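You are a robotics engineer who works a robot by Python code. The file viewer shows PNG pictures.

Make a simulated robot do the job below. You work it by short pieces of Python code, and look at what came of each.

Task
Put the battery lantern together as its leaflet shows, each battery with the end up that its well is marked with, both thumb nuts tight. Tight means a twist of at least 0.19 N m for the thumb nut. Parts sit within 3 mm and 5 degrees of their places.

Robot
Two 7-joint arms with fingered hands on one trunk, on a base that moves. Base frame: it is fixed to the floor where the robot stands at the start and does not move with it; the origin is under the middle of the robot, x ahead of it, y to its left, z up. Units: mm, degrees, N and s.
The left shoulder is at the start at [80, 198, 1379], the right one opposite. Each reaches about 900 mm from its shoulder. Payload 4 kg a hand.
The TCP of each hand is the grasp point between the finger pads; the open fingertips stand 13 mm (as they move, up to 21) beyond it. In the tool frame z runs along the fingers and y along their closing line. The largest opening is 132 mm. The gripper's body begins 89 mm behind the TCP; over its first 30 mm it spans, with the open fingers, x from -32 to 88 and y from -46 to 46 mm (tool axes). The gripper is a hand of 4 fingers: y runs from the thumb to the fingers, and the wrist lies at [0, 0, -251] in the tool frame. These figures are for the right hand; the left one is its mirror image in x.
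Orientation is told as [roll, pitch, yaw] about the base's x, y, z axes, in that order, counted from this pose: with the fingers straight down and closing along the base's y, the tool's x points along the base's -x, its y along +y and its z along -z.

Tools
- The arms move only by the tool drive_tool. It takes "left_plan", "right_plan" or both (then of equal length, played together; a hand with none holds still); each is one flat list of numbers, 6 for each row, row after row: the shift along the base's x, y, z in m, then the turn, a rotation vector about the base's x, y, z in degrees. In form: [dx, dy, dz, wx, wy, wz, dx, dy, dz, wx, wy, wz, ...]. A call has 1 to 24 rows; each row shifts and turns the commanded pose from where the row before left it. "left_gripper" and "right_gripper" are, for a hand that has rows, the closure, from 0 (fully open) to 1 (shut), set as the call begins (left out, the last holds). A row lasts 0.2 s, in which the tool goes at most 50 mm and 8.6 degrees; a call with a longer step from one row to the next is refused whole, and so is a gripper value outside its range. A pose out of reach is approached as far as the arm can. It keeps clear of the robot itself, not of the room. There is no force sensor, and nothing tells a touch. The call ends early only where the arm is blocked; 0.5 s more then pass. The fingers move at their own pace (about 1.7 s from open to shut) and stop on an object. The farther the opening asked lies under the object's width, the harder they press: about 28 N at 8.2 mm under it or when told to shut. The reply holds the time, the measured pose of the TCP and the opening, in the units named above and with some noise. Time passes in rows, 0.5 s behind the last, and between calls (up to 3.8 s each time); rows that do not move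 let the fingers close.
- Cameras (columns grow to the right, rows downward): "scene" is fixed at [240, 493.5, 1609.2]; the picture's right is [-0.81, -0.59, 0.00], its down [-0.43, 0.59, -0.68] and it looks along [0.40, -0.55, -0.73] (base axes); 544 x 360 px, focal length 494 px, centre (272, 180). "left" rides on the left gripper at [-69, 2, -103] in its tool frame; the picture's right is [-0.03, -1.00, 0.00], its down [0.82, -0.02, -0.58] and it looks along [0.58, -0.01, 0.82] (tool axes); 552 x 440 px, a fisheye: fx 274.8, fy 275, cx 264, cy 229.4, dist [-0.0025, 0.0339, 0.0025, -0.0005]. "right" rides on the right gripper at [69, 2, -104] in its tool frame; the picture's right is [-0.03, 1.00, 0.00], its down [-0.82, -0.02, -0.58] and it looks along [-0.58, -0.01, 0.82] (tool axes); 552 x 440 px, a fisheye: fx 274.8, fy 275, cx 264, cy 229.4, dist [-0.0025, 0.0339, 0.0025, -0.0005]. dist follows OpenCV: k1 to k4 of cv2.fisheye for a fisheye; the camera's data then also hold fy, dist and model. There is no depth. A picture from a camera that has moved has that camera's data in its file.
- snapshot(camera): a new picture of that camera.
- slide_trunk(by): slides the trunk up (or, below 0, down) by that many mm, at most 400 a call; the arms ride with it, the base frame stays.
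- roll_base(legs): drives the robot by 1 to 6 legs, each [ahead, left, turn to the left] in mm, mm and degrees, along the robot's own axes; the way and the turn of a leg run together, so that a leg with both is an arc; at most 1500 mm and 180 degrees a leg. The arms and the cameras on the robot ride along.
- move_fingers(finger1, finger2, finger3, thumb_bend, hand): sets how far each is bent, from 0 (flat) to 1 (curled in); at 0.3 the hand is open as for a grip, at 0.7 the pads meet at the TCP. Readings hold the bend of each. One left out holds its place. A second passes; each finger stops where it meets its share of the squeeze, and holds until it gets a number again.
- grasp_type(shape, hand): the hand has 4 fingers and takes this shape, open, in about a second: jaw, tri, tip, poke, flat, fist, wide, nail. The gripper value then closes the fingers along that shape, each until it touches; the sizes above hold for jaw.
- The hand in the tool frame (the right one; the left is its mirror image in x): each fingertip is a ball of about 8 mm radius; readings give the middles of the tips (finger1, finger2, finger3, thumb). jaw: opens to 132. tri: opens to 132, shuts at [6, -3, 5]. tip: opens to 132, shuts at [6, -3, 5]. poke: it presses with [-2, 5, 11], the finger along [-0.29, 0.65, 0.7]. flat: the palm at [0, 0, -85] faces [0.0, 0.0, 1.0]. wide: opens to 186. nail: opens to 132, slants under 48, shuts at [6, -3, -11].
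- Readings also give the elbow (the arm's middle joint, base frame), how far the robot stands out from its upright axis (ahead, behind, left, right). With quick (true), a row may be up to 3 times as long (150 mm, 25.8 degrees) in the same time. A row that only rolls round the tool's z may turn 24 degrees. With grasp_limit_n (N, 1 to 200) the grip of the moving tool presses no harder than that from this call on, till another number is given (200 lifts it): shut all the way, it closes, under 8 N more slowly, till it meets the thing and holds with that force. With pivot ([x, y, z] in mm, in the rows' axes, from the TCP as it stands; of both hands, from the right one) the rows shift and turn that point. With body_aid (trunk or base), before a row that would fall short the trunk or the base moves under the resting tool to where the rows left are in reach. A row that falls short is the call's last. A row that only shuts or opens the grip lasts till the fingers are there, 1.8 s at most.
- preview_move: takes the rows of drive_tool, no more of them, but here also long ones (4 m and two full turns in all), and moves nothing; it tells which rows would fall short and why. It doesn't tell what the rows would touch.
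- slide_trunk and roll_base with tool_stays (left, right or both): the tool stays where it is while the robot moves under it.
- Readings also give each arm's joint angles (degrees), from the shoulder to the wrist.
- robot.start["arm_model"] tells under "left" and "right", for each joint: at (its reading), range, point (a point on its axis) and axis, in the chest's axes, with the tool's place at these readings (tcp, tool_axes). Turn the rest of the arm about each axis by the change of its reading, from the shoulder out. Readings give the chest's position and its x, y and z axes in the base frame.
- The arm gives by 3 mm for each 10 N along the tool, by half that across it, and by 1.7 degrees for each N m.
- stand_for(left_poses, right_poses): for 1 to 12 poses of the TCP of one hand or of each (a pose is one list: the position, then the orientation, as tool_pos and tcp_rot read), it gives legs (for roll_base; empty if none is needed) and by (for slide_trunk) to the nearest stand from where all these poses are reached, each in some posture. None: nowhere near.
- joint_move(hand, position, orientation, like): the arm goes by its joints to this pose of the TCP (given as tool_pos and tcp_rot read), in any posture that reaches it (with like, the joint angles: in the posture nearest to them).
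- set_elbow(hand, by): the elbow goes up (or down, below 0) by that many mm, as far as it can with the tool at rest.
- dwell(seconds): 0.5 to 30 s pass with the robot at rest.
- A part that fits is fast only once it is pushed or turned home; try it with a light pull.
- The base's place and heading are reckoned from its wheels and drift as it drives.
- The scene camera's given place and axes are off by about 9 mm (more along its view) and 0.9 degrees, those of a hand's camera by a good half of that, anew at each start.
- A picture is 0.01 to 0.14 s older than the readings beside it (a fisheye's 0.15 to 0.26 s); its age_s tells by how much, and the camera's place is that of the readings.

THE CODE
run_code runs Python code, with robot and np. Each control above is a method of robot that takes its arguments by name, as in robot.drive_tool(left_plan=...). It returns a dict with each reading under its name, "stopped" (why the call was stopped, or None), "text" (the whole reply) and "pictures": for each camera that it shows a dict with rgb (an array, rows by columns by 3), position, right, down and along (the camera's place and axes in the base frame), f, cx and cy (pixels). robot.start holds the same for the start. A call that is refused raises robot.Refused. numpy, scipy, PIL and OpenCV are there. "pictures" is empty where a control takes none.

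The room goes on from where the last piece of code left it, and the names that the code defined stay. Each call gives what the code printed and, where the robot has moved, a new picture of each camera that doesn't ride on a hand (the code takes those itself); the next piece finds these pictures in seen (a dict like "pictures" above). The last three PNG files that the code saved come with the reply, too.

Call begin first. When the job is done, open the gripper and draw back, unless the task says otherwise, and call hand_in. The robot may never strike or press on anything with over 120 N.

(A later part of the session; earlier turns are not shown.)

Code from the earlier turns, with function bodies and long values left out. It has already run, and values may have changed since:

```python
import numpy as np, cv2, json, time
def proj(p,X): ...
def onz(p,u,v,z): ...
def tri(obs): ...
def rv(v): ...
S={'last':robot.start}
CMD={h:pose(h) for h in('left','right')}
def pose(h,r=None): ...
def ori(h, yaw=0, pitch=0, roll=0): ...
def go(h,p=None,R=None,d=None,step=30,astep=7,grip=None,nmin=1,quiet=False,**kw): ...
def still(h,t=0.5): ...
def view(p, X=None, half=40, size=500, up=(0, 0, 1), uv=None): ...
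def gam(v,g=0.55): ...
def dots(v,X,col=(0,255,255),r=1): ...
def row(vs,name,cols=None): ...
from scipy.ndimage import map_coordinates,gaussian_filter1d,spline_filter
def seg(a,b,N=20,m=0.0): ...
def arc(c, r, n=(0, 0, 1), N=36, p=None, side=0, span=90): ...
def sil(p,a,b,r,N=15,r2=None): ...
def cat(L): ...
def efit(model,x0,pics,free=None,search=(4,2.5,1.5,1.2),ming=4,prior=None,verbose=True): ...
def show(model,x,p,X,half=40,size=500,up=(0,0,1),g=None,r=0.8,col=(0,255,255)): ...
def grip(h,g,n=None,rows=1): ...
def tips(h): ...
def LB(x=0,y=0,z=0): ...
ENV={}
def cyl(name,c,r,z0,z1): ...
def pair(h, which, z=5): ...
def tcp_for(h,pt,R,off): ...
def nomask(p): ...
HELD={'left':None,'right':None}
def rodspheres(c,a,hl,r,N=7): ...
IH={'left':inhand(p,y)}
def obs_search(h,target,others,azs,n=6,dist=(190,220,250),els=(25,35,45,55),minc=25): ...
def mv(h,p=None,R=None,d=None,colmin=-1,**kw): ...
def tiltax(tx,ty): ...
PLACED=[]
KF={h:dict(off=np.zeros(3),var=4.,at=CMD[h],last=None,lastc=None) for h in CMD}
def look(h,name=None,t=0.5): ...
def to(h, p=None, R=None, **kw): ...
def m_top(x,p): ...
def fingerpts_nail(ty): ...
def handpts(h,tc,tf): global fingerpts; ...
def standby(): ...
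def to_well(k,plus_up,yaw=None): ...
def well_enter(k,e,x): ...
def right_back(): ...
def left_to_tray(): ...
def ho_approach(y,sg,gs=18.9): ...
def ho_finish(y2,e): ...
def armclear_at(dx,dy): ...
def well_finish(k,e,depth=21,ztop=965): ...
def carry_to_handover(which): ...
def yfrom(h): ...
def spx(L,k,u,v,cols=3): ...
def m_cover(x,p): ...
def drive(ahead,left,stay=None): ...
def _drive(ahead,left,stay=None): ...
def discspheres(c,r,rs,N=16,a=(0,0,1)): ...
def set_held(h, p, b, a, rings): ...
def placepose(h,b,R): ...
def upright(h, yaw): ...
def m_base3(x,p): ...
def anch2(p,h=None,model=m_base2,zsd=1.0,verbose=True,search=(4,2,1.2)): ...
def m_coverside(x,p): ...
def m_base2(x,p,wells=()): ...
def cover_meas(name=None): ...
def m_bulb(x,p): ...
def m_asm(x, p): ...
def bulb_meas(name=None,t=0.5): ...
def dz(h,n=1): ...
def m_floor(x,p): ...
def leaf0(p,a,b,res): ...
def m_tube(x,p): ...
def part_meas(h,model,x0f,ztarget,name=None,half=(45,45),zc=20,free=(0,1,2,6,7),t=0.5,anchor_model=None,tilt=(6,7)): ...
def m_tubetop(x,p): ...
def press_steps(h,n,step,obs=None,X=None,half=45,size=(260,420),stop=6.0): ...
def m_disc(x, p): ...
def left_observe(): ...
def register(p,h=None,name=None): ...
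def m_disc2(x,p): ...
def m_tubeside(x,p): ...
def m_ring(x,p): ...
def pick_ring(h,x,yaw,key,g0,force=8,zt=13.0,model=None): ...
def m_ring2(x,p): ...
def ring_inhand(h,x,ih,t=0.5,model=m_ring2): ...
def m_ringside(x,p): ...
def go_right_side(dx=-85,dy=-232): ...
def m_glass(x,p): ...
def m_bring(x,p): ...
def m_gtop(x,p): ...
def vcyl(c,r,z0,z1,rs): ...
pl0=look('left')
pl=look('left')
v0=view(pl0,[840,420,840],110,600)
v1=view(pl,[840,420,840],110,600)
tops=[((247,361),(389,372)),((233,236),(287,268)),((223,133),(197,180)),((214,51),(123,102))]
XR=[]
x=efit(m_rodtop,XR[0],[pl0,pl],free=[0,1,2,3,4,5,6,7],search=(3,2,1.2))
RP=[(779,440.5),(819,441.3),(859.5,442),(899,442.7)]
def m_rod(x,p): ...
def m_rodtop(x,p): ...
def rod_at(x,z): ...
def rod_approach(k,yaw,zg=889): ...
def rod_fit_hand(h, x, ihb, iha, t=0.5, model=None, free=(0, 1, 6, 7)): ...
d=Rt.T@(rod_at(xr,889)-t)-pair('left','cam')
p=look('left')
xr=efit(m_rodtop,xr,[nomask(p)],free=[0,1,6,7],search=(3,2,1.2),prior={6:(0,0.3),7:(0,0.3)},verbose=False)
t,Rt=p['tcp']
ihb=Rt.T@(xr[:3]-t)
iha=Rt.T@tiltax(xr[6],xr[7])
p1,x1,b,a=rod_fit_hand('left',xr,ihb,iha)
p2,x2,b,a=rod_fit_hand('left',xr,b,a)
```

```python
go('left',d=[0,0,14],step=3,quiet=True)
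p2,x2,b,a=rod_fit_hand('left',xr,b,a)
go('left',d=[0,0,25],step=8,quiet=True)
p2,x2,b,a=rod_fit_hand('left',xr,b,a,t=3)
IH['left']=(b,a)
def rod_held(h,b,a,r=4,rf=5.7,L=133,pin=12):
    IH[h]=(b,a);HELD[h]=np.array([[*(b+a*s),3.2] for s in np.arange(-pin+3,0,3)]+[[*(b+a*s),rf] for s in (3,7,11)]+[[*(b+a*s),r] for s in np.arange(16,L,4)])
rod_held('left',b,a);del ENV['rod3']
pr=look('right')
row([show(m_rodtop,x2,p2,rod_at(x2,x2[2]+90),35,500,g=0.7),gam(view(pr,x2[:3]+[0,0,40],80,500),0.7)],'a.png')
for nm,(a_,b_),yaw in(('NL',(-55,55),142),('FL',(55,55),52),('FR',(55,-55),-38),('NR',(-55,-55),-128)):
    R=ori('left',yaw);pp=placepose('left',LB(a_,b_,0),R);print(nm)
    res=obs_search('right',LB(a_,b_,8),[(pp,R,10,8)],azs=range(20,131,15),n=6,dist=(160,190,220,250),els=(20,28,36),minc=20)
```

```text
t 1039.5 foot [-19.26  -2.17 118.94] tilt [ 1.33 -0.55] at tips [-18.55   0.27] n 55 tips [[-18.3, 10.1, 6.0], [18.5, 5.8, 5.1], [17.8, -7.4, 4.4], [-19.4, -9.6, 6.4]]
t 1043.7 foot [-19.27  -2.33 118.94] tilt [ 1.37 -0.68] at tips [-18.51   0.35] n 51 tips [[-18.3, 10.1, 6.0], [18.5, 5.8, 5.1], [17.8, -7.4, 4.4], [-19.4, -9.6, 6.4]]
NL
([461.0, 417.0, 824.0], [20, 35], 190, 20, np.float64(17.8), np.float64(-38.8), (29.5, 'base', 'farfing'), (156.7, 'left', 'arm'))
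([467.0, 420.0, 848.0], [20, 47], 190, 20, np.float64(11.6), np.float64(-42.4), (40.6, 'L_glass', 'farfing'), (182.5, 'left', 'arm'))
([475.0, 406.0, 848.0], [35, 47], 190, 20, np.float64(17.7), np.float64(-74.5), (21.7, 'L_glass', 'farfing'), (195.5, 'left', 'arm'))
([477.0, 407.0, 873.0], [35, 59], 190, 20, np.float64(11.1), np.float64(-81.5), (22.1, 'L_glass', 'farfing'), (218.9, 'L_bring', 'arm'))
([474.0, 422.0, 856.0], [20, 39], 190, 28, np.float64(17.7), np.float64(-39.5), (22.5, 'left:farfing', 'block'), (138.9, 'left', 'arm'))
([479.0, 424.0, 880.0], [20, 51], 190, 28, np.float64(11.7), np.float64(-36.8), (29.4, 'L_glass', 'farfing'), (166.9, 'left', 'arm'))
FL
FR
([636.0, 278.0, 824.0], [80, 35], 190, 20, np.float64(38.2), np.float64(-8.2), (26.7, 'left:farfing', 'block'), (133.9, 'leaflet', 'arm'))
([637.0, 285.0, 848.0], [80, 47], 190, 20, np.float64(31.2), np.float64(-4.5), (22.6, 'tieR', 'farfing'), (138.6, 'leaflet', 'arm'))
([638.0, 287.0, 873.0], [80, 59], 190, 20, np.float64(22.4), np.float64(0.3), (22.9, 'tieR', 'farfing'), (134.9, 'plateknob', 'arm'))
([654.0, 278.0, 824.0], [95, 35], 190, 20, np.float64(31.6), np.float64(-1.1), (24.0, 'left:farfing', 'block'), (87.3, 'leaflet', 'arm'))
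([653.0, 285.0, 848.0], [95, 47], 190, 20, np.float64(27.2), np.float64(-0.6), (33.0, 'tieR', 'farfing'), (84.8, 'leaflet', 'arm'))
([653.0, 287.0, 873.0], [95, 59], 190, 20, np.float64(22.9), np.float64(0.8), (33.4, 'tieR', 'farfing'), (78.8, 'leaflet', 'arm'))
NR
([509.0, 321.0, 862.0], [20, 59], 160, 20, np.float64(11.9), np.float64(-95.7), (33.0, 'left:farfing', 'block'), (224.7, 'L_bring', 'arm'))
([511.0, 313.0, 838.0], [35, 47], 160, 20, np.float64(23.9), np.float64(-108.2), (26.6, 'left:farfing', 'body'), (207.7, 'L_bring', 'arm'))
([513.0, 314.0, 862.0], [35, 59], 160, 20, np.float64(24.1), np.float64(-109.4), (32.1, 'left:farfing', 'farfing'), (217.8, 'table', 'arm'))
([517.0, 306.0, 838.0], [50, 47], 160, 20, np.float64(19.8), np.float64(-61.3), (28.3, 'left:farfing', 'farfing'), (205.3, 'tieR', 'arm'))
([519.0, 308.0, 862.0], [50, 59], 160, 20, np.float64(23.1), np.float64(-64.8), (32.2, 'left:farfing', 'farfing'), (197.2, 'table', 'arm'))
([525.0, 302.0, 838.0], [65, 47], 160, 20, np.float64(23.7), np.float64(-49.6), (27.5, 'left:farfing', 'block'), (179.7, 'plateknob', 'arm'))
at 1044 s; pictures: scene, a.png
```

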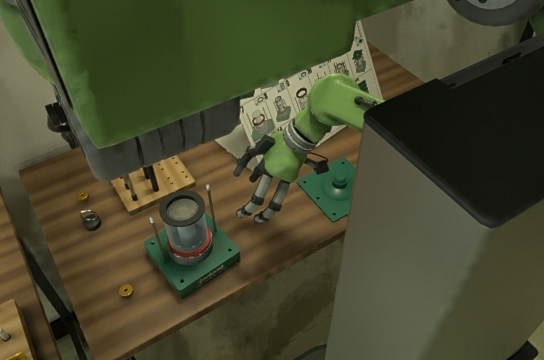

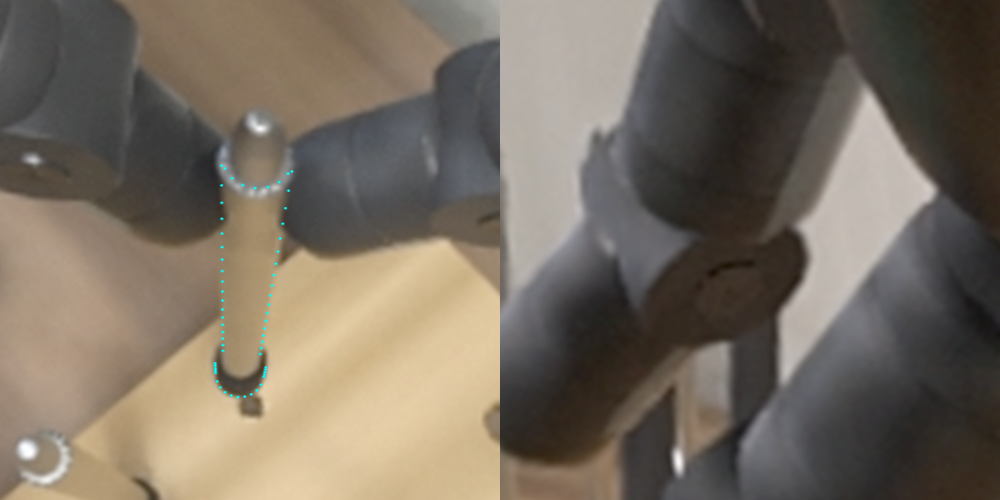

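```python
for nm,(a_,b_),yaw,azs in(('NL',(-55,55),142,(45,55,65,75,85)),('FL',(55,55),52,(90,97,105,112))):
    R=ori('left',yaw);pp=placepose('left',LB(a_,b_,0),R);print(nm)
    res=obs_search('right',LB(a_,b_,8),[(pp,R,10,8)],azs=azs,n=8,dist=(200,225,250,280),els=(16,22,28),minc=20)
```

```text
NL
([473.0, 389.0, 846.0], [45, 51], 200, 16, np.float64(21.3), np.float64(-52.2), (21.6, 'L_glass', 'farfing'), (202.8, 'L_bring', 'arm'))
([473.0, 389.0, 871.0], [45, 63], 200, 16, np.float64(14.4), np.float64(-98.1), (24.0, 'L_glass', 'farfing'), (224.0, 'L_bring', 'arm'))
([452.0, 368.0, 829.0], [45, 39], 225, 16, np.float64(22.9), np.float64(-97.2), (25.2, 'base', 'camfing'), (202.8, 'L_bring', 'arm'))
([456.0, 372.0, 853.0], [45, 51], 225, 16, np.float64(15.6), np.float64(-66.3), (36.7, 'base', 'camfing'), (227.0, 'L_bring', 'arm'))
([456.0, 372.0, 878.0], [45, 63], 225, 16, np.float64(7.1), np.float64(-102.8), (48.0, 'L_glass', 'farfing'), (240.4, 'table', 'arm'))
([469.0, 361.0, 853.0], [55, 51], 225, 16, np.float64(23.6), np.float64(-109.2), (31.4, 'base', 'camfing'), (214.8, 'L_bring', 'arm'))
([469.0, 361.0, 878.0], [55, 63], 225, 16, np.float64(19.1), np.float64(-120.8), (34.5, 'L_glass', 'farfing'), (215.8, 'table', 'arm'))
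([484.0, 353.0, 878.0], [65, 63], 225, 16, np.float64(20.1), np.float64(-90.0), (21.0, 'L_glass', 'farfing'), (193.9, 'table', 'arm'))
FL
([635.0, 299.0, 844.0], [90, 39], 280, 16, np.float64(34.8), np.float64(-5.2), (26.5, 'tieR', 'farfing'), (117.9, 'leaflet', 'arm'))
([635.0, 304.0, 868.0], [90, 51], 280, 16, np.float64(30.4), np.float64(-2.4), (24.8, 'tieR', 'farfing'), (116.7, 'leaflet', 'arm'))
([635.0, 304.0, 893.0], [90, 63], 280, 16, np.float64(24.7), np.float64(-0.4), (25.9, 'tieR', 'farfing'), (111.7, 'leaflet', 'arm'))
([654.0, 300.0, 844.0], [97, 39], 280, 16, np.float64(31.0), np.float64(0.0), (20.2, 'tieR', 'farfing'), (85.1, 'leaflet', 'arm'))
([635.0, 304.0, 860.0], [90, 33], 280, 22, np.float64(44.1), np.float64(-5.4), (23.9, 'tieR', 'farfing'), (129.8, 'leaflet', 'arm'))
([635.0, 312.0, 884.0], [90, 45], 280, 22, np.float64(37.0), np.float64(-5.2), (21.8, 'tieR', 'farfing'), (130.2, 'leaflet', 'arm'))
([635.0, 314.0, 908.0], [90, 57], 280, 22, np.float64(32.0), np.float64(0.0), (20.0, 'L_bring', 'farfing'), (127.0, 'leaflet', 'arm'))
([635.0, 310.0, 875.0], [90, 27], 280, 28, np.float64(50.3), np.float64(0.0), (21.6, 'tieR', 'farfing'), (143.0, 'leaflet', 'arm'))
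at 1044 s; pictures: none, as the robot has not moved
```

```python
grip('right',0)
mv('right',[500,270,885],[60,40],quiet=True);mv('right',[467,355,850],[55,45])
def rod_to(xy,z,yaw,**kw):
    R=upright('left',yaw);return mv('left',placepose('left',[xy[0],xy[1],z],R)-KF['left']['off'],R,step=20,astep=5,quiet=True,**kw)
rod_to((885,492),840,45);rod_to((700,495),843,45);rod_to((560,492),843,45);rod_to((520,470),843,100)
HL={'NL':(-55,55),'FL':(55,55),'FR':(55,-55),'NR':(-55,-55)}
rod_to(LB(*HL['NL'],0),835,142)
p2,x2,b,a=rod_fit_hand('left',xr,*IH['left'],t=1)
pr=look('right',t=0)
row([show(m_rodtop,x2,p2,rod_at(x2,x2[2]+20),50,500,g=0.7),show(m_rod,x2,pr,x2[:3]+[0,0,-10],40,500,g=0.7)],'a.png')
```

```text
right pos [463.86 356.22 850.5 ] ypr [54.94 44.9  -0.2 ] err [-3.14  1.22  0.5 ] open 131.9 q [-74, -56, 40, 94, -12, -44, -45] t 1047.9
Traceback (most recent call last):
  File "code183", line 5, in <module>
    rod_to((885,492),840,45);rod_to((700,495),843,45);rod_to((560,492),843,45);rod_to((520,470),843,100)
                                                      ~~~~~~^^^^^^^^^^^^^^^^^^
  File "code183", line 4, in rod_to
    R=upright('left',yaw);return mv('left',placepose('left',[xy[0],xy[1],z],R)-KF['left']['off'],R,step=20,astep=5,quiet=True,**kw)
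                                 ~~^^^^^^^^^^^^^^^^^^^^^^^^^^^^^^^^^^^^^^^^^^^^^^^^^^^^^^^^^^^^^^^^^^^^^^^^^^^^^^^^^^^^^^^^^^^^^^^^
  File "code72", line 12, in mv
    if len(q) and colmargin(q).min()<colmin: raise RuntimeError('column %s at %.2f'%(q[colmargin(q).argmin()].round(),s))
                                             ^^^^^^^^^^^^^^^^^^^^^^^^^^^^^^^^^^^^^^^^^^^^^^^^^^^^^^^^^^^^^^^^^^^^^^^^^^^^
RuntimeError: column [   7.  -51.   94.   58.   45. -125.   -8.] at 0.50
at 1052 s; pictures: scene
```

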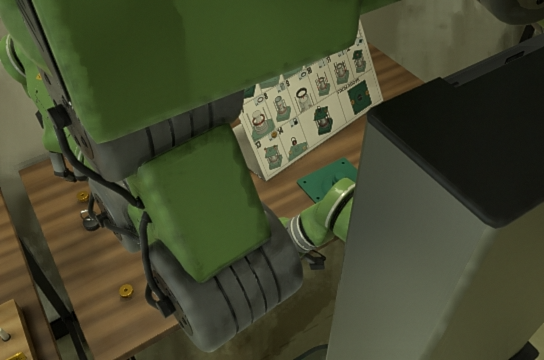

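```python
HL={'NL':(-55,55),'FL':(55,55),'FR':(55,-55),'NR':(-55,-55)}
rod_to((680,478),846,-15);rod_to((560,477),846,-15);rod_to((528,450),846,0);rod_to(LB(*HL['NL'],0),846,142)
rod_to(LB(*HL['NL'],0),830,142)
p2,x2,b,a=rod_fit_hand('left',xr,*IH['left'],t=1)
pr=look('right',t=0)
row([show(m_rodtop,x2,p2,rod_at(x2,x2[2]+20),50,500,g=0.7),show(m_rod,x2,pr,x2[:3]+[0,0,-10],40,500,g=0.7)],'a.png')
```

```text
t 1066.7 foot [-16.33  -1.04 119.01] tilt [ 1.2  -1.67] at tips [-18.86   0.6 ] n 57 tips [[-18.0, 9.9, 5.6], [18.5, 5.8, 5.1], [17.8, -7.9, 4.9], [-19.1, -8.7, 6.0]]
at 1067 s; pictures: scene, a.png
```

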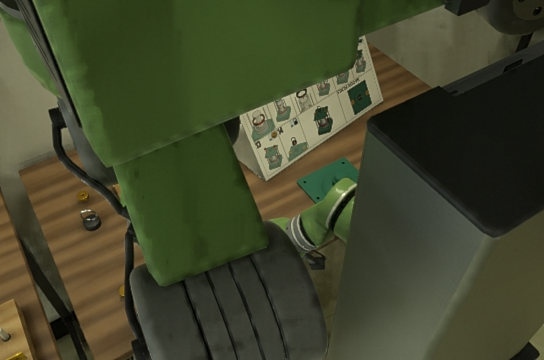

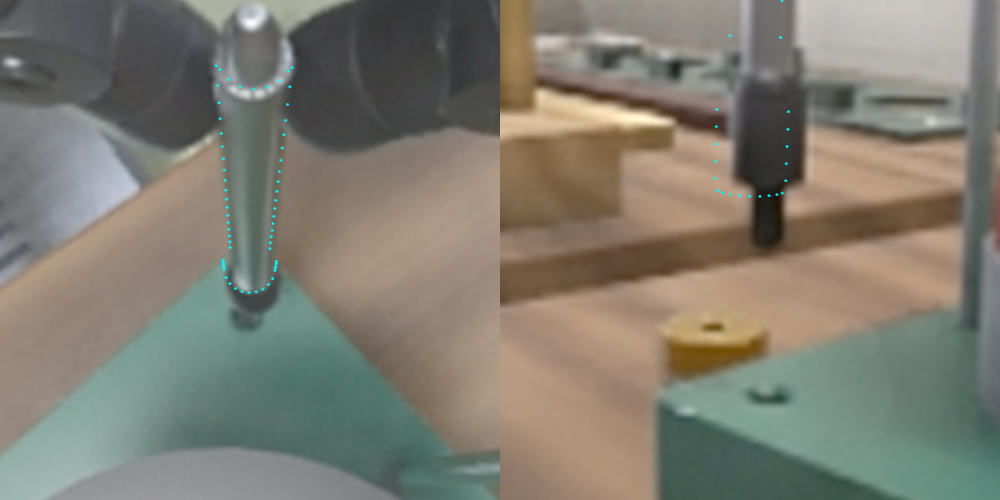

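```python
def m_rod2(x,p):
    b=np.array(x[:3]);rb,rf,L=x[3:6];a=tiltax(x[6],x[7]);hf=x[8]
    if p['cam']==S['holder']: return m_rodtop(x,p)
    return sil(p,b+a*(hf+5),b+a*(L-22),rb,20)+sil(p,b+a*1.5,b+a*(hf-1.5),rf,6)+[arc(b,rf,a,4,p,1,70)]+[arc(b+a*hf,rf,a,5,p,1,50)]+sil(p,b-a*3,b-a*7,2.4,4)
def m_hole(x,p): return [arc(x[:3],x[3],(0,0,1),20)]
def rod_meas(h,hole,name='a.png',t=0.7,x0=None,search=(3,2,1.2),hfit=True):
    h2='left' if h=='right' else 'right';S['holder']=h
    qa=anch2(look(h,t=t),h,verbose=False);qb=anch2(look(h2,t=0),h,zsd=1.5,verbose=False)
    t_,R=qa['tcp'];x=xr.copy();x[:3]=t_+R@IH[h][0];x[6:8]=np.degrees((R@IH[h][1])[:2]);pred=x.copy()
    x=efit(m_rod2,x,[nomask(qa),qb],free=[0,1,2,6,7],search=search,verbose=False,prior={2:(x[2],1.5),6:(x[6],2),7:(x[7],2)})
    n=[int(o[3].sum()) for o in S['fit']['obs']];med=[round(float(np.median(abs(e[o[3]]))),2) for e,o in zip(S['fit']['e'],S['fit']['obs']) if o[3].any()]
    tip=x[:3]-10*tiltax(x[6],x[7]);H=LB(*hole,0)
    print('tip-hole',tip-H,'pred',pred[:3]-10*tiltax(*pred[6:8])-H,'tilt',x[6:8],'n',n,med,'bias',qa['bias'],qb['bias'])
    va=show(m_rod2,x,qa,rod_at(x,x[2]+10),30,500,g=0.7);vb=show(m_rod2,x,qb,(x[:3]+H)/2,25,500,g=0.7)
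    for v in(va,vb): dots(v,arc(H,3.5,N=16)[0],(255,0,255),0.8)
    row([va,vb],name);S['qa'],S['qb']=qa,qb
    S['ihnew']=(R.T@(x[:3]-t_),R.T@tiltax(x[6],x[7]))
    return tip-H,x
e,x=rod_meas('left',HL['NL']);print(S['ihnew'],IH['left'])
```

```text
tip-hole [-1.65 -1.65 26.56] pred [-3.    0.17 25.27] tilt [ 0.4  -0.06] n [42, 61] [0.34, 0.24] bias [ 2.94 -0.02 -1.49] [ 0.85  0.52 -0.57]
(array([-21.45,  -2.86, 117.61]), array([ 0.01,  0.03, -1.  ])) (array([-19.27,  -2.33, 118.94]), array([ 0.01,  0.02, -1.  ]))
at 1067 s; pictures: scene, a.png
```

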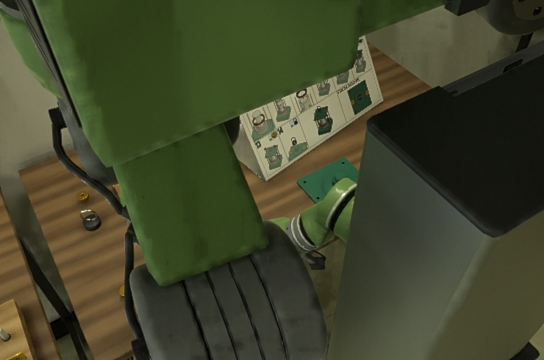

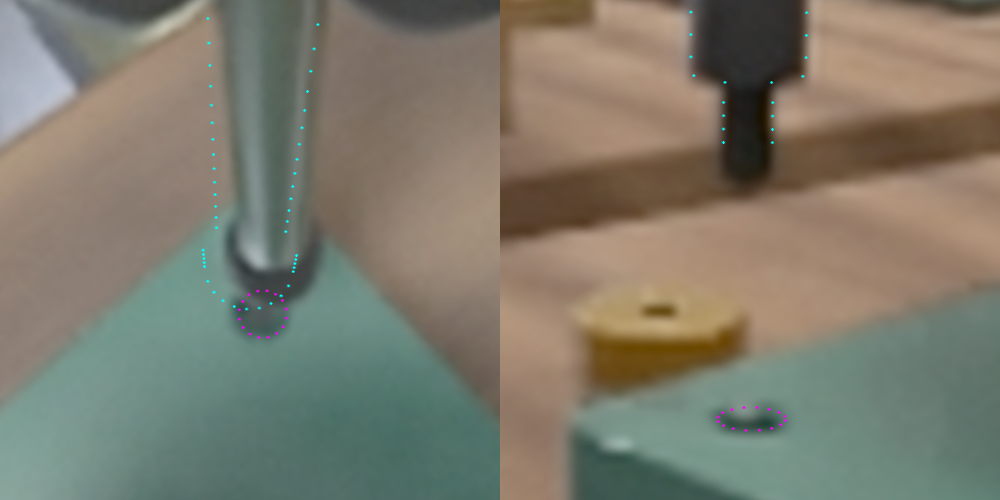

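```python
def gray(p):
    if 'gray' not in p: p['gray']=spline_filter(p['rgb'].astype(float).mean(2),3)
    return p['gray']
def outline_score(p,X,Tn,c,w=0.8):
    # mean of (outside - inside) brightness along an outline around c
    uv=proj(p,X);t=proj(p,X+0.05*Tn)-uv;t/=np.linalg.norm(t,axis=1)[:,None]+1e-12;nr=np.stack([-t[:,1],t[:,0]],1)
    nr*=np.sign(((uv-proj(p,np.atleast_2d(c)))*nr).sum(1))[:,None]
    f=lambda u:map_coordinates(gray(p),[u[:,1],u[:,0]],order=3,prefilter=False,mode='nearest')
    o,i=f(uv+w*nr),f(uv-w*nr);return np.mean((o-i)/(o+i+20))
def foot_outline(b,a,p,rf=5.5,hf=14,side=False):
    L=sil(p,b+a*1,b+a*(hf-1),rf,8)
    if side: L+=sil(p,b-a*2.5,b-a*8,2.3,5)
    else: L+=[arc(b,rf,a,16,p,1,85)]
    return cat(L)
from scipy.optimize import minimize
def rod_meas(h,hole,name='a.png',t=0.7,rng=5,fresh=True):
    h2='left' if h=='right' else 'right';S['holder']=h
    if fresh: S['qa']=anch2(look(h,t=t),h,verbose=False);S['qb']=anch2(look(h2,t=0),h,zsd=1.5,verbose=False)
    qa,qb=S['qa'],S['qb'];t_,R=qa['tcp'];b0=t_+R@IH[h][0];a0=R@IH[h][1];G=b0+a0*(IH[h][0][2]-5);H=LB(*hole,0)
    def ax(b): return (G-b)/np.linalg.norm(G-b)
    def sa(d): b=b0+[d[0],d[1],0];return outline_score(qa,*foot_outline(b,ax(b),qa),b+ax(b)*7)
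    def sb(d): b=b0+[d[0],d[1],0];return outline_score(qb,*foot_outline(b,ax(b),qb,side=True),b+ax(b)*2)
    g=np.arange(-rng,rng+0.1,0.5);sc=np.array([[sa((u,v)) for v in g] for u in g]);i,j=np.unravel_index(sc.argmax(),sc.shape)
    nm=lambda f,x0:minimize(lambda d:-f(d),x0,method='Nelder-Mead',options=dict(initial_simplex=np.array(x0)+np.array([[0,0],[.4,0],[0,.4]]),xatol=0.03)).x
    da=nm(sa,[g[i],g[j]]);b=b0+[da[0],da[1],0];tipA=b-10*ax(b)
    v=b-qb['position'];v[2]=0;v/=np.linalg.norm(v);w=np.array([v[1],-v[0]])
    ss=np.arange(-4,4.01,0.1);s2=np.array([sb(da+s*w) for s in ss]);ds=ss[s2.argmax()]
    d=da+0.6*ds*w;b=b0+[d[0],d[1],0];a=ax(b);tip=b-10*a
    print('tip-hole',tip-H,'holder only',(tipA-H)[:2],'side diff',round(ds,2),'along',w,'tilt',np.degrees(a[:2]),'scores',round(sa(da),2),round(s2.max(),2),'bias',qa['bias'],qb['bias'])
    va=gam(view(qa,b+a*10,30,500),0.7);dots(va,foot_outline(b,a,qa)[0],r=0.8);vb=gam(view(qb,(b+H)/2,25,500),0.7);dots(vb,foot_outline(b,a,qb,side=True)[0],r=0.8);dots(vb,arc(b,5.5,a,9,qb,1,80)[0],r=0.8)
    for v in(va,vb): dots(v,arc(H,3.5,N=16)[0],(255,0,255),0.8)
    row([va,vb],name);S['ihnew']=(R.T@(b-t_),R.T@a)
    return tip-H,b,a
e,b,a=rod_meas('left',HL['NL'],fresh=False);print(S['ihnew'])
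```

```text
tip-hole [ 0.17  1.24 25.27] holder only [-0.31  1.58] side diff 0.9 along [ 0.82 -0.58] tilt [-1.25 -0.73] scores 0.22 0.44 bias [ 2.94 -0.02 -1.49] [ 0.85  0.52 -0.57]
(array([-20.97,   0.23, 118.98]), array([ 0.02,  0.  , -1.  ]))
at 1067 s; pictures: a.png
```

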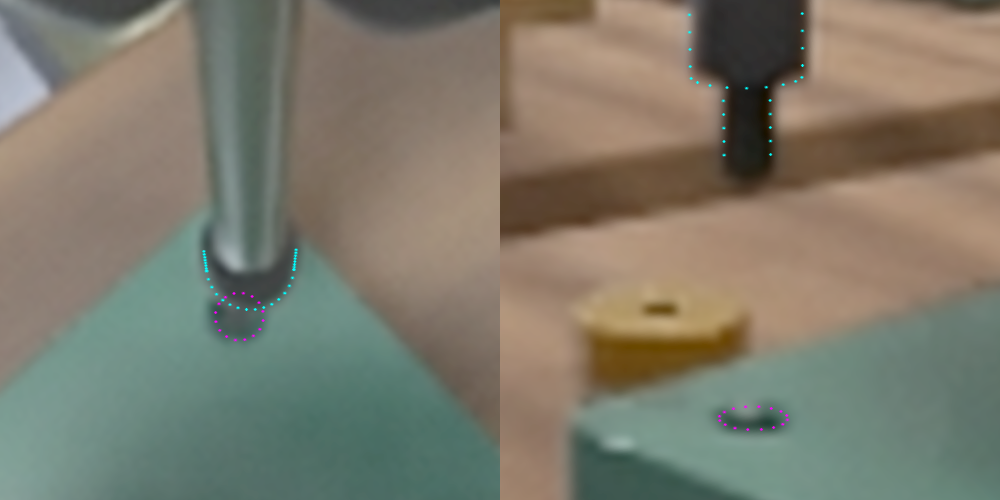

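```python
def rod_shift(h,b,a,tip_to,yaw,upr=True,step=5):
    # b,a: measured foot and axis (anchored); move so that the pin tip gets to tip_to
    rod_held(h,*S['ihnew']);R0_=CMD[h][1];Rm=S['qa']['tcp'][1];t_=S['qa']['tcp'][0]
    dR=rv(np.degrees(np.cross(a,[0,0,1]))) if upr else np.eye(3)
    tip=b-10*a;newt=np.array(tip_to)-dR@(tip-t_)
    mv(h,CMD[h][0]+newt-t_,dR@R0_,step=step,quiet=True,minc=-1,skip=['base'])
H=LB(*HL['NL'],0)
rod_shift('left',b,a,H+[0,0,3],142)
e,b,a=rod_meas('left',HL['NL'])
```

```text
tip-hole [ 2.   -0.24  5.71] holder only [1.42 0.18] side diff 1.1 along [ 0.81 -0.59] tilt [-0.36  0.14] scores 0.21 0.38 bias [ 1.45 -0.59 -2.97] [ 0.84  0.54 -0.54]
at 1069 s; pictures: scene, a.png
```

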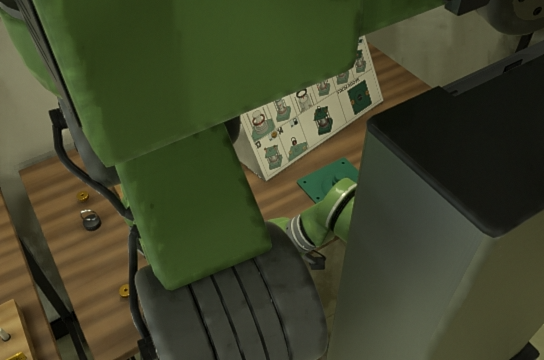

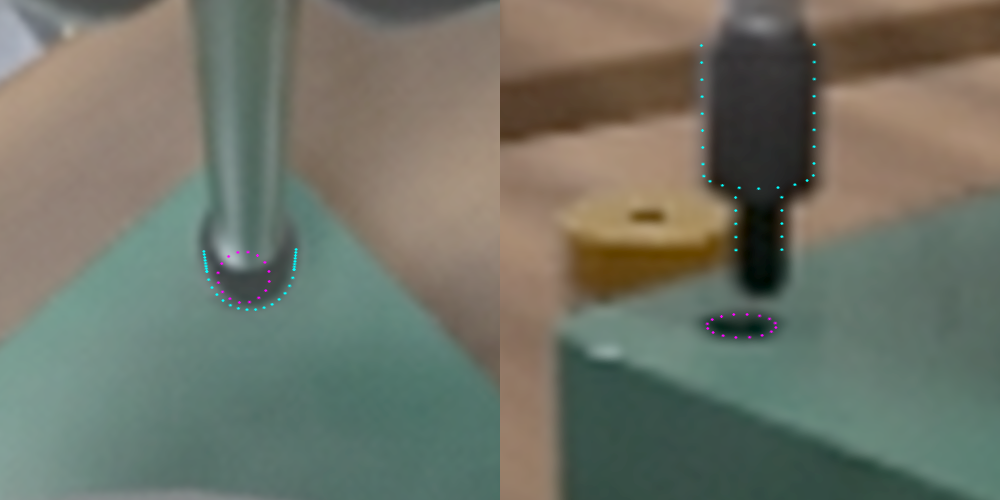

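```python
def rod_meas(h,hole,name='a.png',t=0.7,rng=4,fresh=True):
    h2='left' if h=='right' else 'right';S['holder']=h
    if fresh: S['qa']=anch2(look(h,t=t),h,zsd=0.2,verbose=False);S['qb']=anch2(look(h2,t=0),h,zsd=1.5,verbose=False)
    qa,qb=S['qa'],S['qb'];t_,R=qa['tcp'];b0=t_+R@IH[h][0];a0=R@IH[h][1];G=b0+a0*(IH[h][0][2]-5);H=LB(*hole,0)
    def ax(b): return (G-b)/np.linalg.norm(G-b)
    def sa(d): b=b0+[d[0],d[1],0];return outline_score(qa,*foot_outline(b,ax(b),qa),b+ax(b)*7)
    def sb(d): b=b0+[d[0],d[1],0];return outline_score(qb,*foot_outline(b,ax(b),qb,side=True),b+ax(b)*2)
    g=np.arange(-rng,rng+0.1,0.5);sc=np.array([[sa((u,v)) for v in g] for u in g]);i,j=np.unravel_index(sc.argmax(),sc.shape)
    nm=lambda f,x0:minimize(lambda d:-f(d),x0,method='Nelder-Mead',options=dict(initial_simplex=np.array(x0)+np.array([[0,0],[.4,0],[0,.4]]),xatol=0.03)).x
    da=nm(sa,[g[i],g[j]]);b=b0+[da[0],da[1],0];tipA=b-10*ax(b)
    def dirs(q):
        v=(b-q['position'])[:2];v/=np.linalg.norm(v);return v,np.array([v[1],-v[0]])
    va_,wa=dirs(qa);vb_,w=dirs(qb)
    ss=np.arange(-4,4.01,0.1);s2=np.array([sb(da+s*w) for s in ss]);ds=ss[s2.argmax()]
    # the hole as the side camera sees it
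    s3=np.array([outline_score(qb,*cat([arc(H+[*(s*w),0],3.5,N=20)]),H+[*(s*w),0]) for s in ss[25:-25]]);dh=ss[25:-25][s3.argmax()]
    A=np.array([wa/0.35,va_/1.0,w/0.2]);d=da+np.linalg.lstsq(A,np.array([0,0,(ds-dh)/0.2]),rcond=None)[0]
    b=b0+[d[0],d[1],0];a=ax(b)
    # height from the side view: lower edge of the foot beside the pin, and the pin's end
    bs=b0+[*(da+ds*w),0];w3=np.r_[w,0];zs=np.arange(-4,4.01,0.1)
    s4=[outline_score(qb,*cat([seg(bs+[0,0,z]-10*a-1.2*w3,bs+[0,0,z]-10*a+1.2*w3,5),seg(bs+[0,0,z]+3.4*w3,bs+[0,0,z]+4.8*w3,2),seg(bs+[0,0,z]-3.4*w3,bs+[0,0,z]-4.8*w3,2)]),bs+[0,0,20]) for z in zs];dz_=zs[int(np.argmax(s4))]+0.7
    tip=b-10*a
    print('tip-hole',tip-H,'side dz',round(dz_,1),'holder only',(tipA-H)[:2],'side diff',round(ds,2),'hole',round(dh,2),'tilt',np.degrees(a[:2]),'scores',round(sa(da),2),round(s2.max(),2),round(s3.max(),2),'bias',qa['bias'],qb['bias'])
    va=gam(view(qa,b+a*10,30,500),0.7);dots(va,foot_outline(b,a,qa)[0],r=0.8);vb=gam(view(qb,(b+H)/2,25,500),0.7);dots(vb,foot_outline(b+[0,0,dz_],a,qb,side=True)[0],r=0.8);dots(vb,arc(b+[0,0,dz_],5.5,a,9,qb,1,80)[0],r=0.8)
    for v in(va,vb): dots(v,arc(H,3.5,N=16)[0],(255,0,255),0.8)
    if name: row([va,vb],name)
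    bA=b0+[*da,0];S['ihnew']=(R.T@(bA-t_),R.T@ax(bA));S['dz']=dz_
    return tip-H+[0,0,dz_],b,a
e,b,a=rod_meas('left',HL['NL'],fresh=False,name=None)
go('left',d=[-e[0],-e[1],2.0-e[2]],step=2,quiet=True)
e,b,a=rod_meas('left',HL['NL']);print(e)
```

```text
tip-hole [ 2.45 -0.54  5.71] side dz -1.7 holder only [1.42 0.18] side diff 1.1 hole -0.1 tilt [-0.57  0.28] scores 0.21 0.38 0.46 bias [ 1.45 -0.59 -2.97] [ 0.84  0.54 -0.54]
tip-hole [-1.9   0.43  2.57] side dz -1.9 holder only [-3.36  1.43] side diff 1.8 hole 0.1 tilt [-0.11  0.19] scores 0.21 0.46 0.27 bias [ 1.98 -0.7  -1.84] [ 0.52  0.32 -0.32]
[-1.9   0.43  0.67]
at 1071 s; pictures: scene, a.png
```

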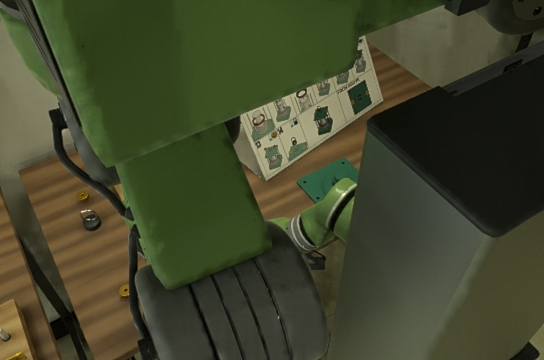

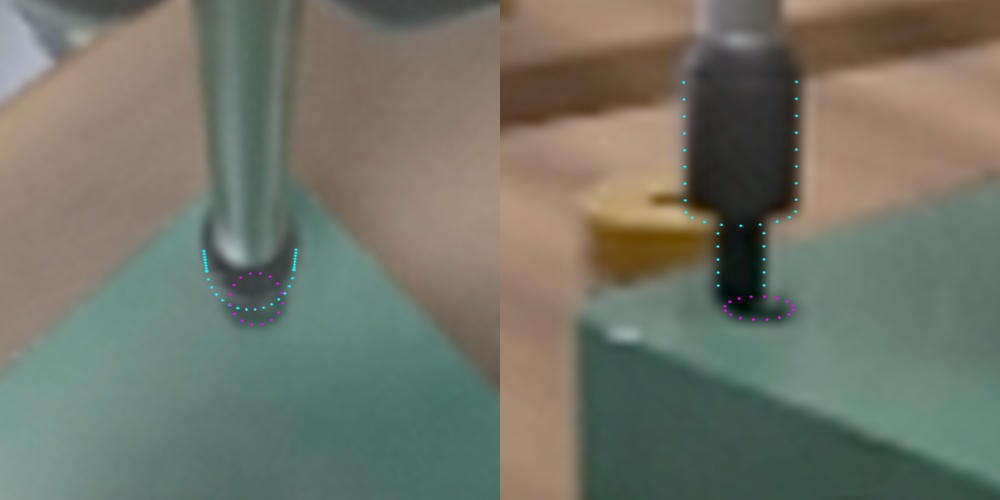

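```python
go('left',d=[-e[0]*0.6,-e[1]*0.6,1.5],step=1,quiet=True)
e,b,a=rod_meas('left',HL['NL'],t=1);print(e,pose('left')[0]-CMD['left'][0])
if np.linalg.norm(e[:2])>0.6:
    go('left',d=[-e[0]*0.7,-e[1]*0.7,0],step=1,quiet=True)
    e,b,a=rod_meas('left',HL['NL'],'b.png',t=1);print(e,pose('left')[0]-CMD['left'][0])
```

```text
tip-hole [-0.46  0.05  4.42] side dz -1.5 holder only [-0.72  0.23] side diff 0.1 hole -0.2 tilt [-0.04  0.09] scores 0.21 0.42 0.38 bias [ 1.83 -0.33 -2.29] [ 0.78  0.47 -0.54]
[-0.46  0.05  2.92] [ 0.9  -1.43  1.59]
at 1073 s; pictures: scene, a.png
```

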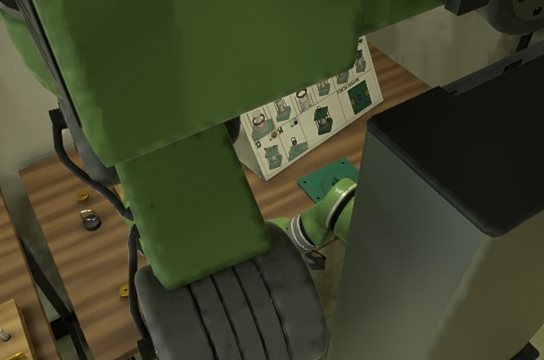

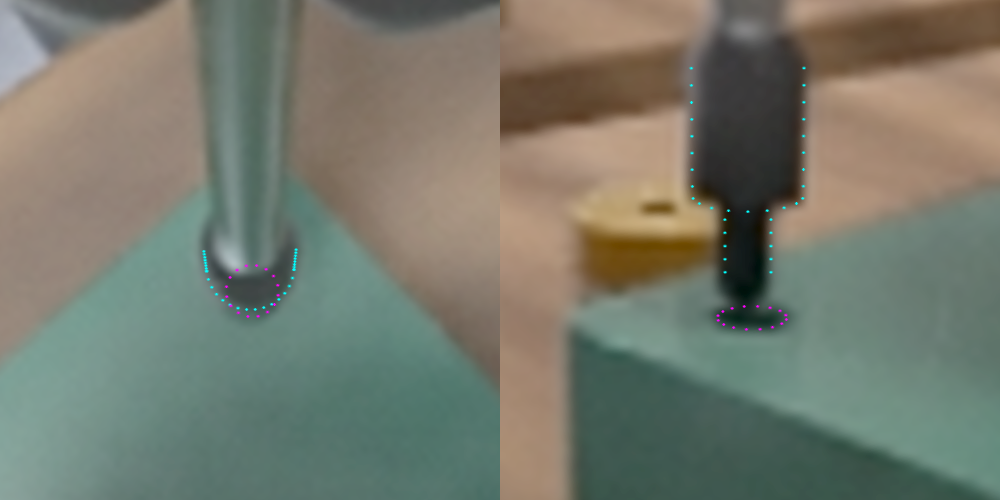

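```python
go('left',d=[0.5,-0.3,-1],step=1,quiet=True)
ims=press_steps('left',6,2.0,X=H+[0,0,10],half=20,size=(220,300),stop=2.5)
row(ims,'a.png')
p2=look('left',t=0);row([gam(view(p2,H+[0,0,60],35,500),0.7)],'b.png')
```

```text
0 cmd z 923.6 give -0.6 tips z [5.6 5.1 4.9 6. ]
1 cmd z 921.6 give 0.8 tips z [5.6 5.1 4.9 6. ]
2 cmd z 919.6 give 0.0 tips z [5.8 5.1 4.9 5.9]
3 cmd z 917.6 give 0.3 tips z [5.8 5.1 4.9 5.9]
4 cmd z 915.6 give 0.3 tips z [5.8 5.1 4.9 5.9]
5 cmd z 913.6 give -0.3 tips z [5.8 5.1 4.9 5.9]
at 1081 s; pictures: scene, a.png, b.png
```

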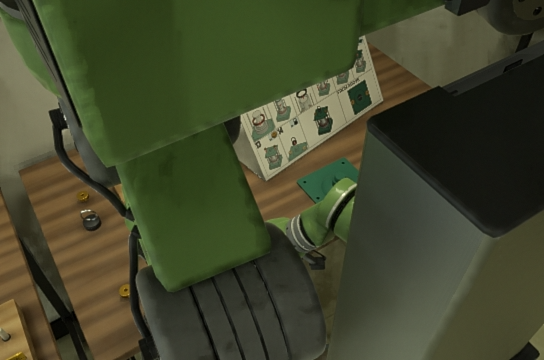

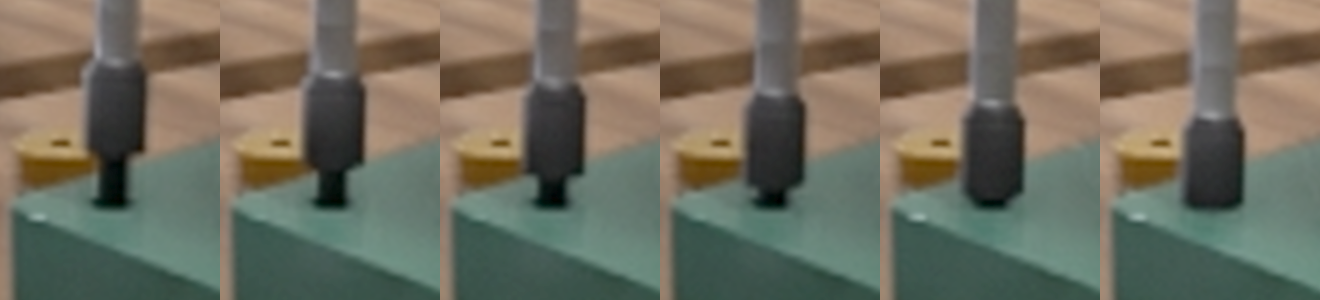

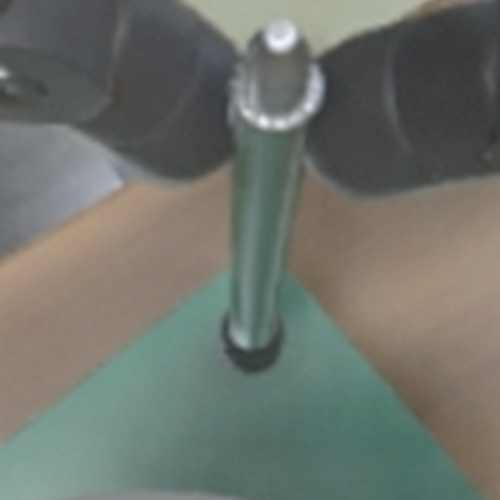

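```python
def rod_release(nm,g=0.84):
    H=LB(*HL[nm],0)
    ims=press_steps('left',2,1.2,X=H+[0,0,10],half=20,size=(220,300),stop=2.0)
    go('left',d=[0,0,1.2],step=1,quiet=True)
    grip('left',g);still('left');HELD['left']=None
    cyl('L_rod'+nm,H,4.5,796,931)
    mv('left',d=[0,0,50],step=8,skip=['L_rod'+nm],minc=1,quiet=True)
    qa=anch2(look('left'),'left',zsd=0.2,verbose=False);qb=anch2(look('right',t=0),'left',zsd=1.5,verbose=False)
    x=xr.copy();x[:3]=H;x[6:8]=0
    va=show(m_rodtop,x,qa,H+[0,0,60],35,(400,600),g=0.7);vb=show(m_rodtop,x,qb,H+[0,0,66],50,(400,600),g=0.7);row([va,vb],'a.png');row(ims,'b.png')
    PLACED.append(rodspheres(H+[0,0,66],np.array([0,0,1.]),66,5,22))
    return qa,qb
qa,qb=rod_release('NL')
```

```text
0 cmd z 912.4 give 0.7 tips z [5.8 5.1 4.9 5.9]
1 cmd z 911.2 give 1.8 tips z [7.1 5.1 4.8 5.3]
at 1089 s; pictures: scene, a.png, b.png
```

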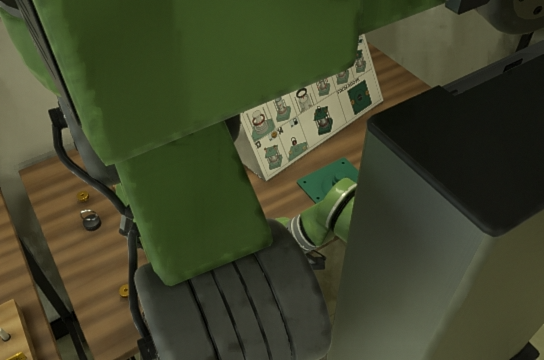

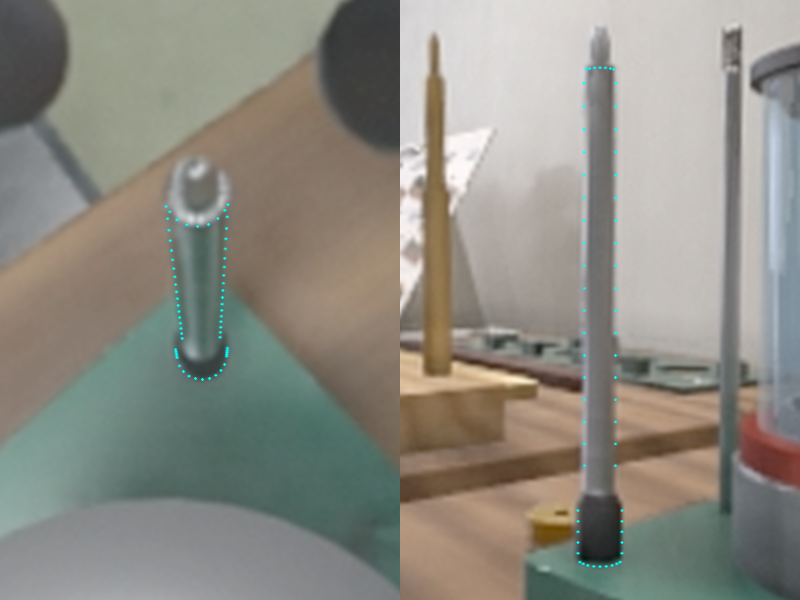

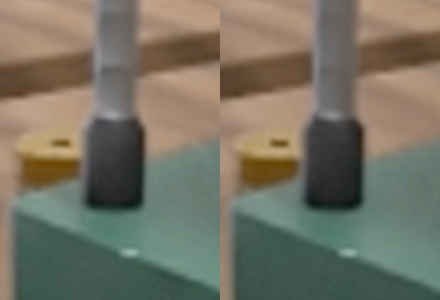

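```python
mv('left',[560,445,980],[90,0],quiet=True);mv('left',[700,450,980],[30,0],quiet=True)
mv('right',[480,270,885],[60,40],quiet=True);mv('right',[630,262,885],[88,45],quiet=True);mv('right',[640,296,866],[91,48])
mv('left',[860,450,975],[20,0],quiet=True)
xr,p=rod_approach(2,20)
def rod_pick(k,x,p):
    t,Rt=p['tcp'];off=pair('left','cam')+[-0.6,0,0]
    for it in range(3):
        d=Rt.T@(rod_at(x,889)-t)-off;print('off',d)
        if abs(d[0])<0.5 and abs(d[1])<1: break
        go('left',d=(Rt@d)*[0.75,0.75,0],step=2,quiet=True)
        p=look('left');x=efit(m_rodtop,x,[nomask(p)],free=[0,1,6,7],search=(2,1.2),prior={6:(0,0.3),7:(0,0.3)},verbose=False);t,Rt=p['tcp']
    b=Rt.T@(x[:3]-t);a=Rt.T@tiltax(x[6],x[7])
    grip('left',1,5)
    p1,x1,b,a=rod_fit_hand('left',x,b,a)
    go('left',d=[0,0,16],step=2,quiet=True);go('left',d=[0,0,16],step=6,quiet=True)
    p2,x2,b2,a2=rod_fit_hand('left',x,b,a,t=1.5)
    row([show(m_rodtop,x1,p1,rod_at(x1,860),35,450,g=0.7),show(m_rodtop,x2,p2,rod_at(x2,892),35,450,g=0.7)],'b.png')
    rod_held('left',b,a);del ENV['rod%d'%k]
```

```text
right pos [638.56 296.77 867.4 ] ypr [91.24 47.9  -0.2 ] err [-1.44  0.77  1.4 ] open 131.9 q [-6, -22, 39, 69, 79, -100, -148] t 1096.9
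950 [858.6  441.58   0.18   0.13] rod-pair (tool) [0.21 0.35] n 60
918 [858.57 441.32   0.2    0.24] rod-pair (tool) [-0.81  0.74] n 60
889 [858.93 441.29   0.26   0.34] rod-pair (tool) [ 0.64 -0.46] n 60
at 1105 s; pictures: scene, a.png
```

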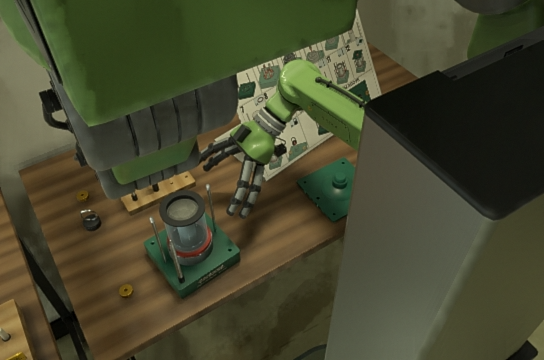

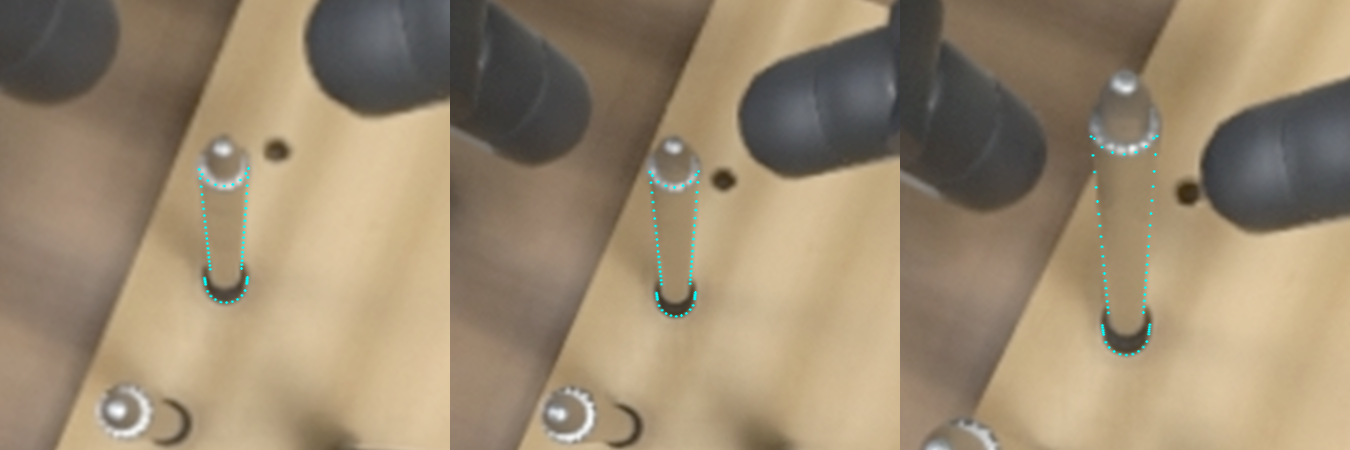

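```python
rod_pick(2,xr,p)
```

```text
off [ 1.24 -0.46 -0.2 ]
off [ 0.36  0.03 -0.44]
t 1107.3 foot [-18.49   0.22 118.56] tilt [0.22 0.19] at tips [-18.16  -0.17] n 55 tips [[-18.6, 11.1, 4.8], [17.8, 5.6, 4.8], [17.7, -7.0, 4.6], [-18.7, -9.1, 4.6]]
t 1111.5 foot [-18.81   1.43 118.56] tilt [0.11 0.71] at tips [-18.32  -0.01] n 56 tips [[-18.6, 11.1, 4.8], [17.8, 5.6, 4.8], [17.7, -7.0, 4.6], [-18.7, -9.1, 4.6]]
at 1112 s; pictures: scene, b.png
```

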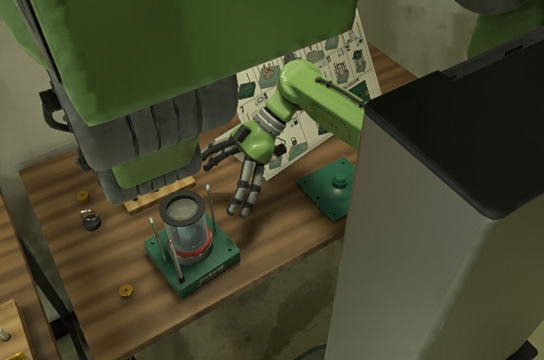

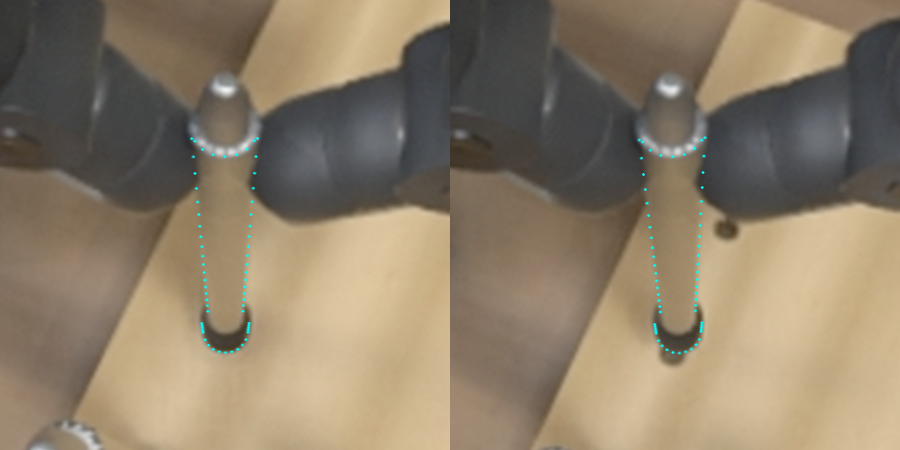

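```python
rod_to((855,490),835,20);rod_to((720,485),842,20)
H=LB(*HL['FL'],0)
rod_to((670,465),842,22);rod_to(H,824,22)
e,b,a=rod_meas('left',HL['FL'],t=1);print(e)
```

```text
tip-hole [-0.92 -1.2  18.7 ] side dz 1.7 holder only [-0.1  -0.88] side diff -0.6 hole 0.2 tilt [0.47 1.36] scores 0.19 0.4 0.35 bias [ 0.22 -1.23  0.03] [ 1.95 -0.8  -0.89]
[-0.92 -1.2  20.4 ]
at 1118 s; pictures: scene, a.png
```

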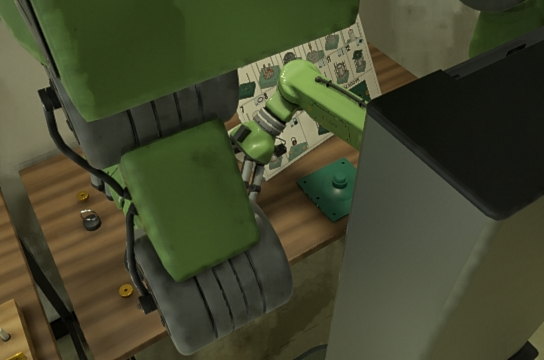

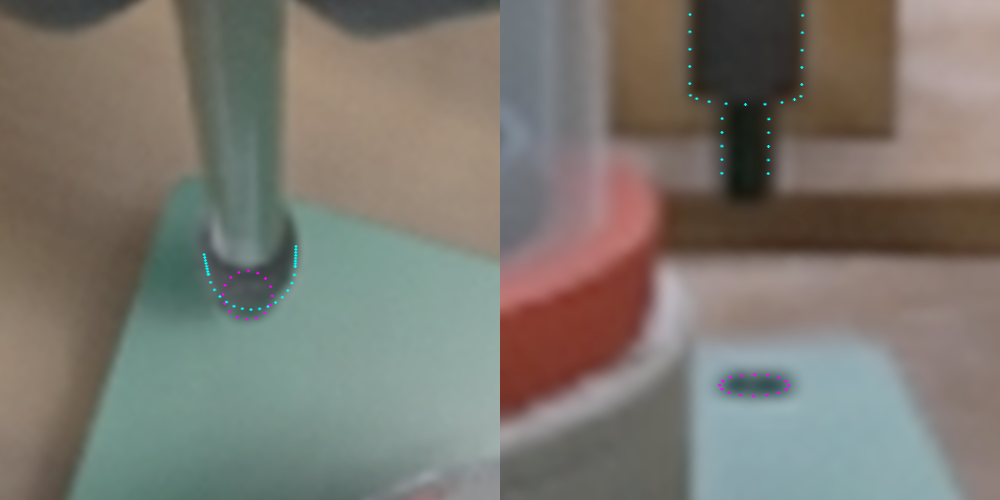

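```python
def rod_centre(nm,e,b,a,n=4):
    H=LB(*HL[nm],0)
    rod_shift('left',b,a,H+[0,0,4.5-S['dz']],0)
    for it in range(n):
        e,b,a=rod_meas('left',HL[nm],t=1);print(' e',e)
        if np.linalg.norm(e[:2])<0.55 or it==n-1: break
        go('left',d=[-e[0]*0.65,-e[1]*0.65,0],step=1,quiet=True)
    return e,b,a
e,b,a=rod_centre('FL',e,b,a)
```

```text
tip-hole [ 0.44 -1.83  2.61] side dz 1.6 holder only [ 0.44 -1.83] side diff 0.1 hole 0.1 tilt [-0.48  0.46] scores 0.21 0.44 0.35 bias [ 0.9  -0.22 -0.02] [ 2.15 -0.38 -1.03]
 e [ 0.44 -1.83  4.21]
tip-hole [-0.38 -0.3   2.47] side dz 1.9 holder only [-0.07 -0.16] side diff -0.1 hole 0.2 tilt [-0.33  0.5 ] scores 0.2 0.38 0.37 bias [ 0.79 -0.45 -0.  ] [ 2.12 -0.48 -1.03]
 e [-0.38 -0.3   4.37]
at 1121 s; pictures: scene, a.png
```

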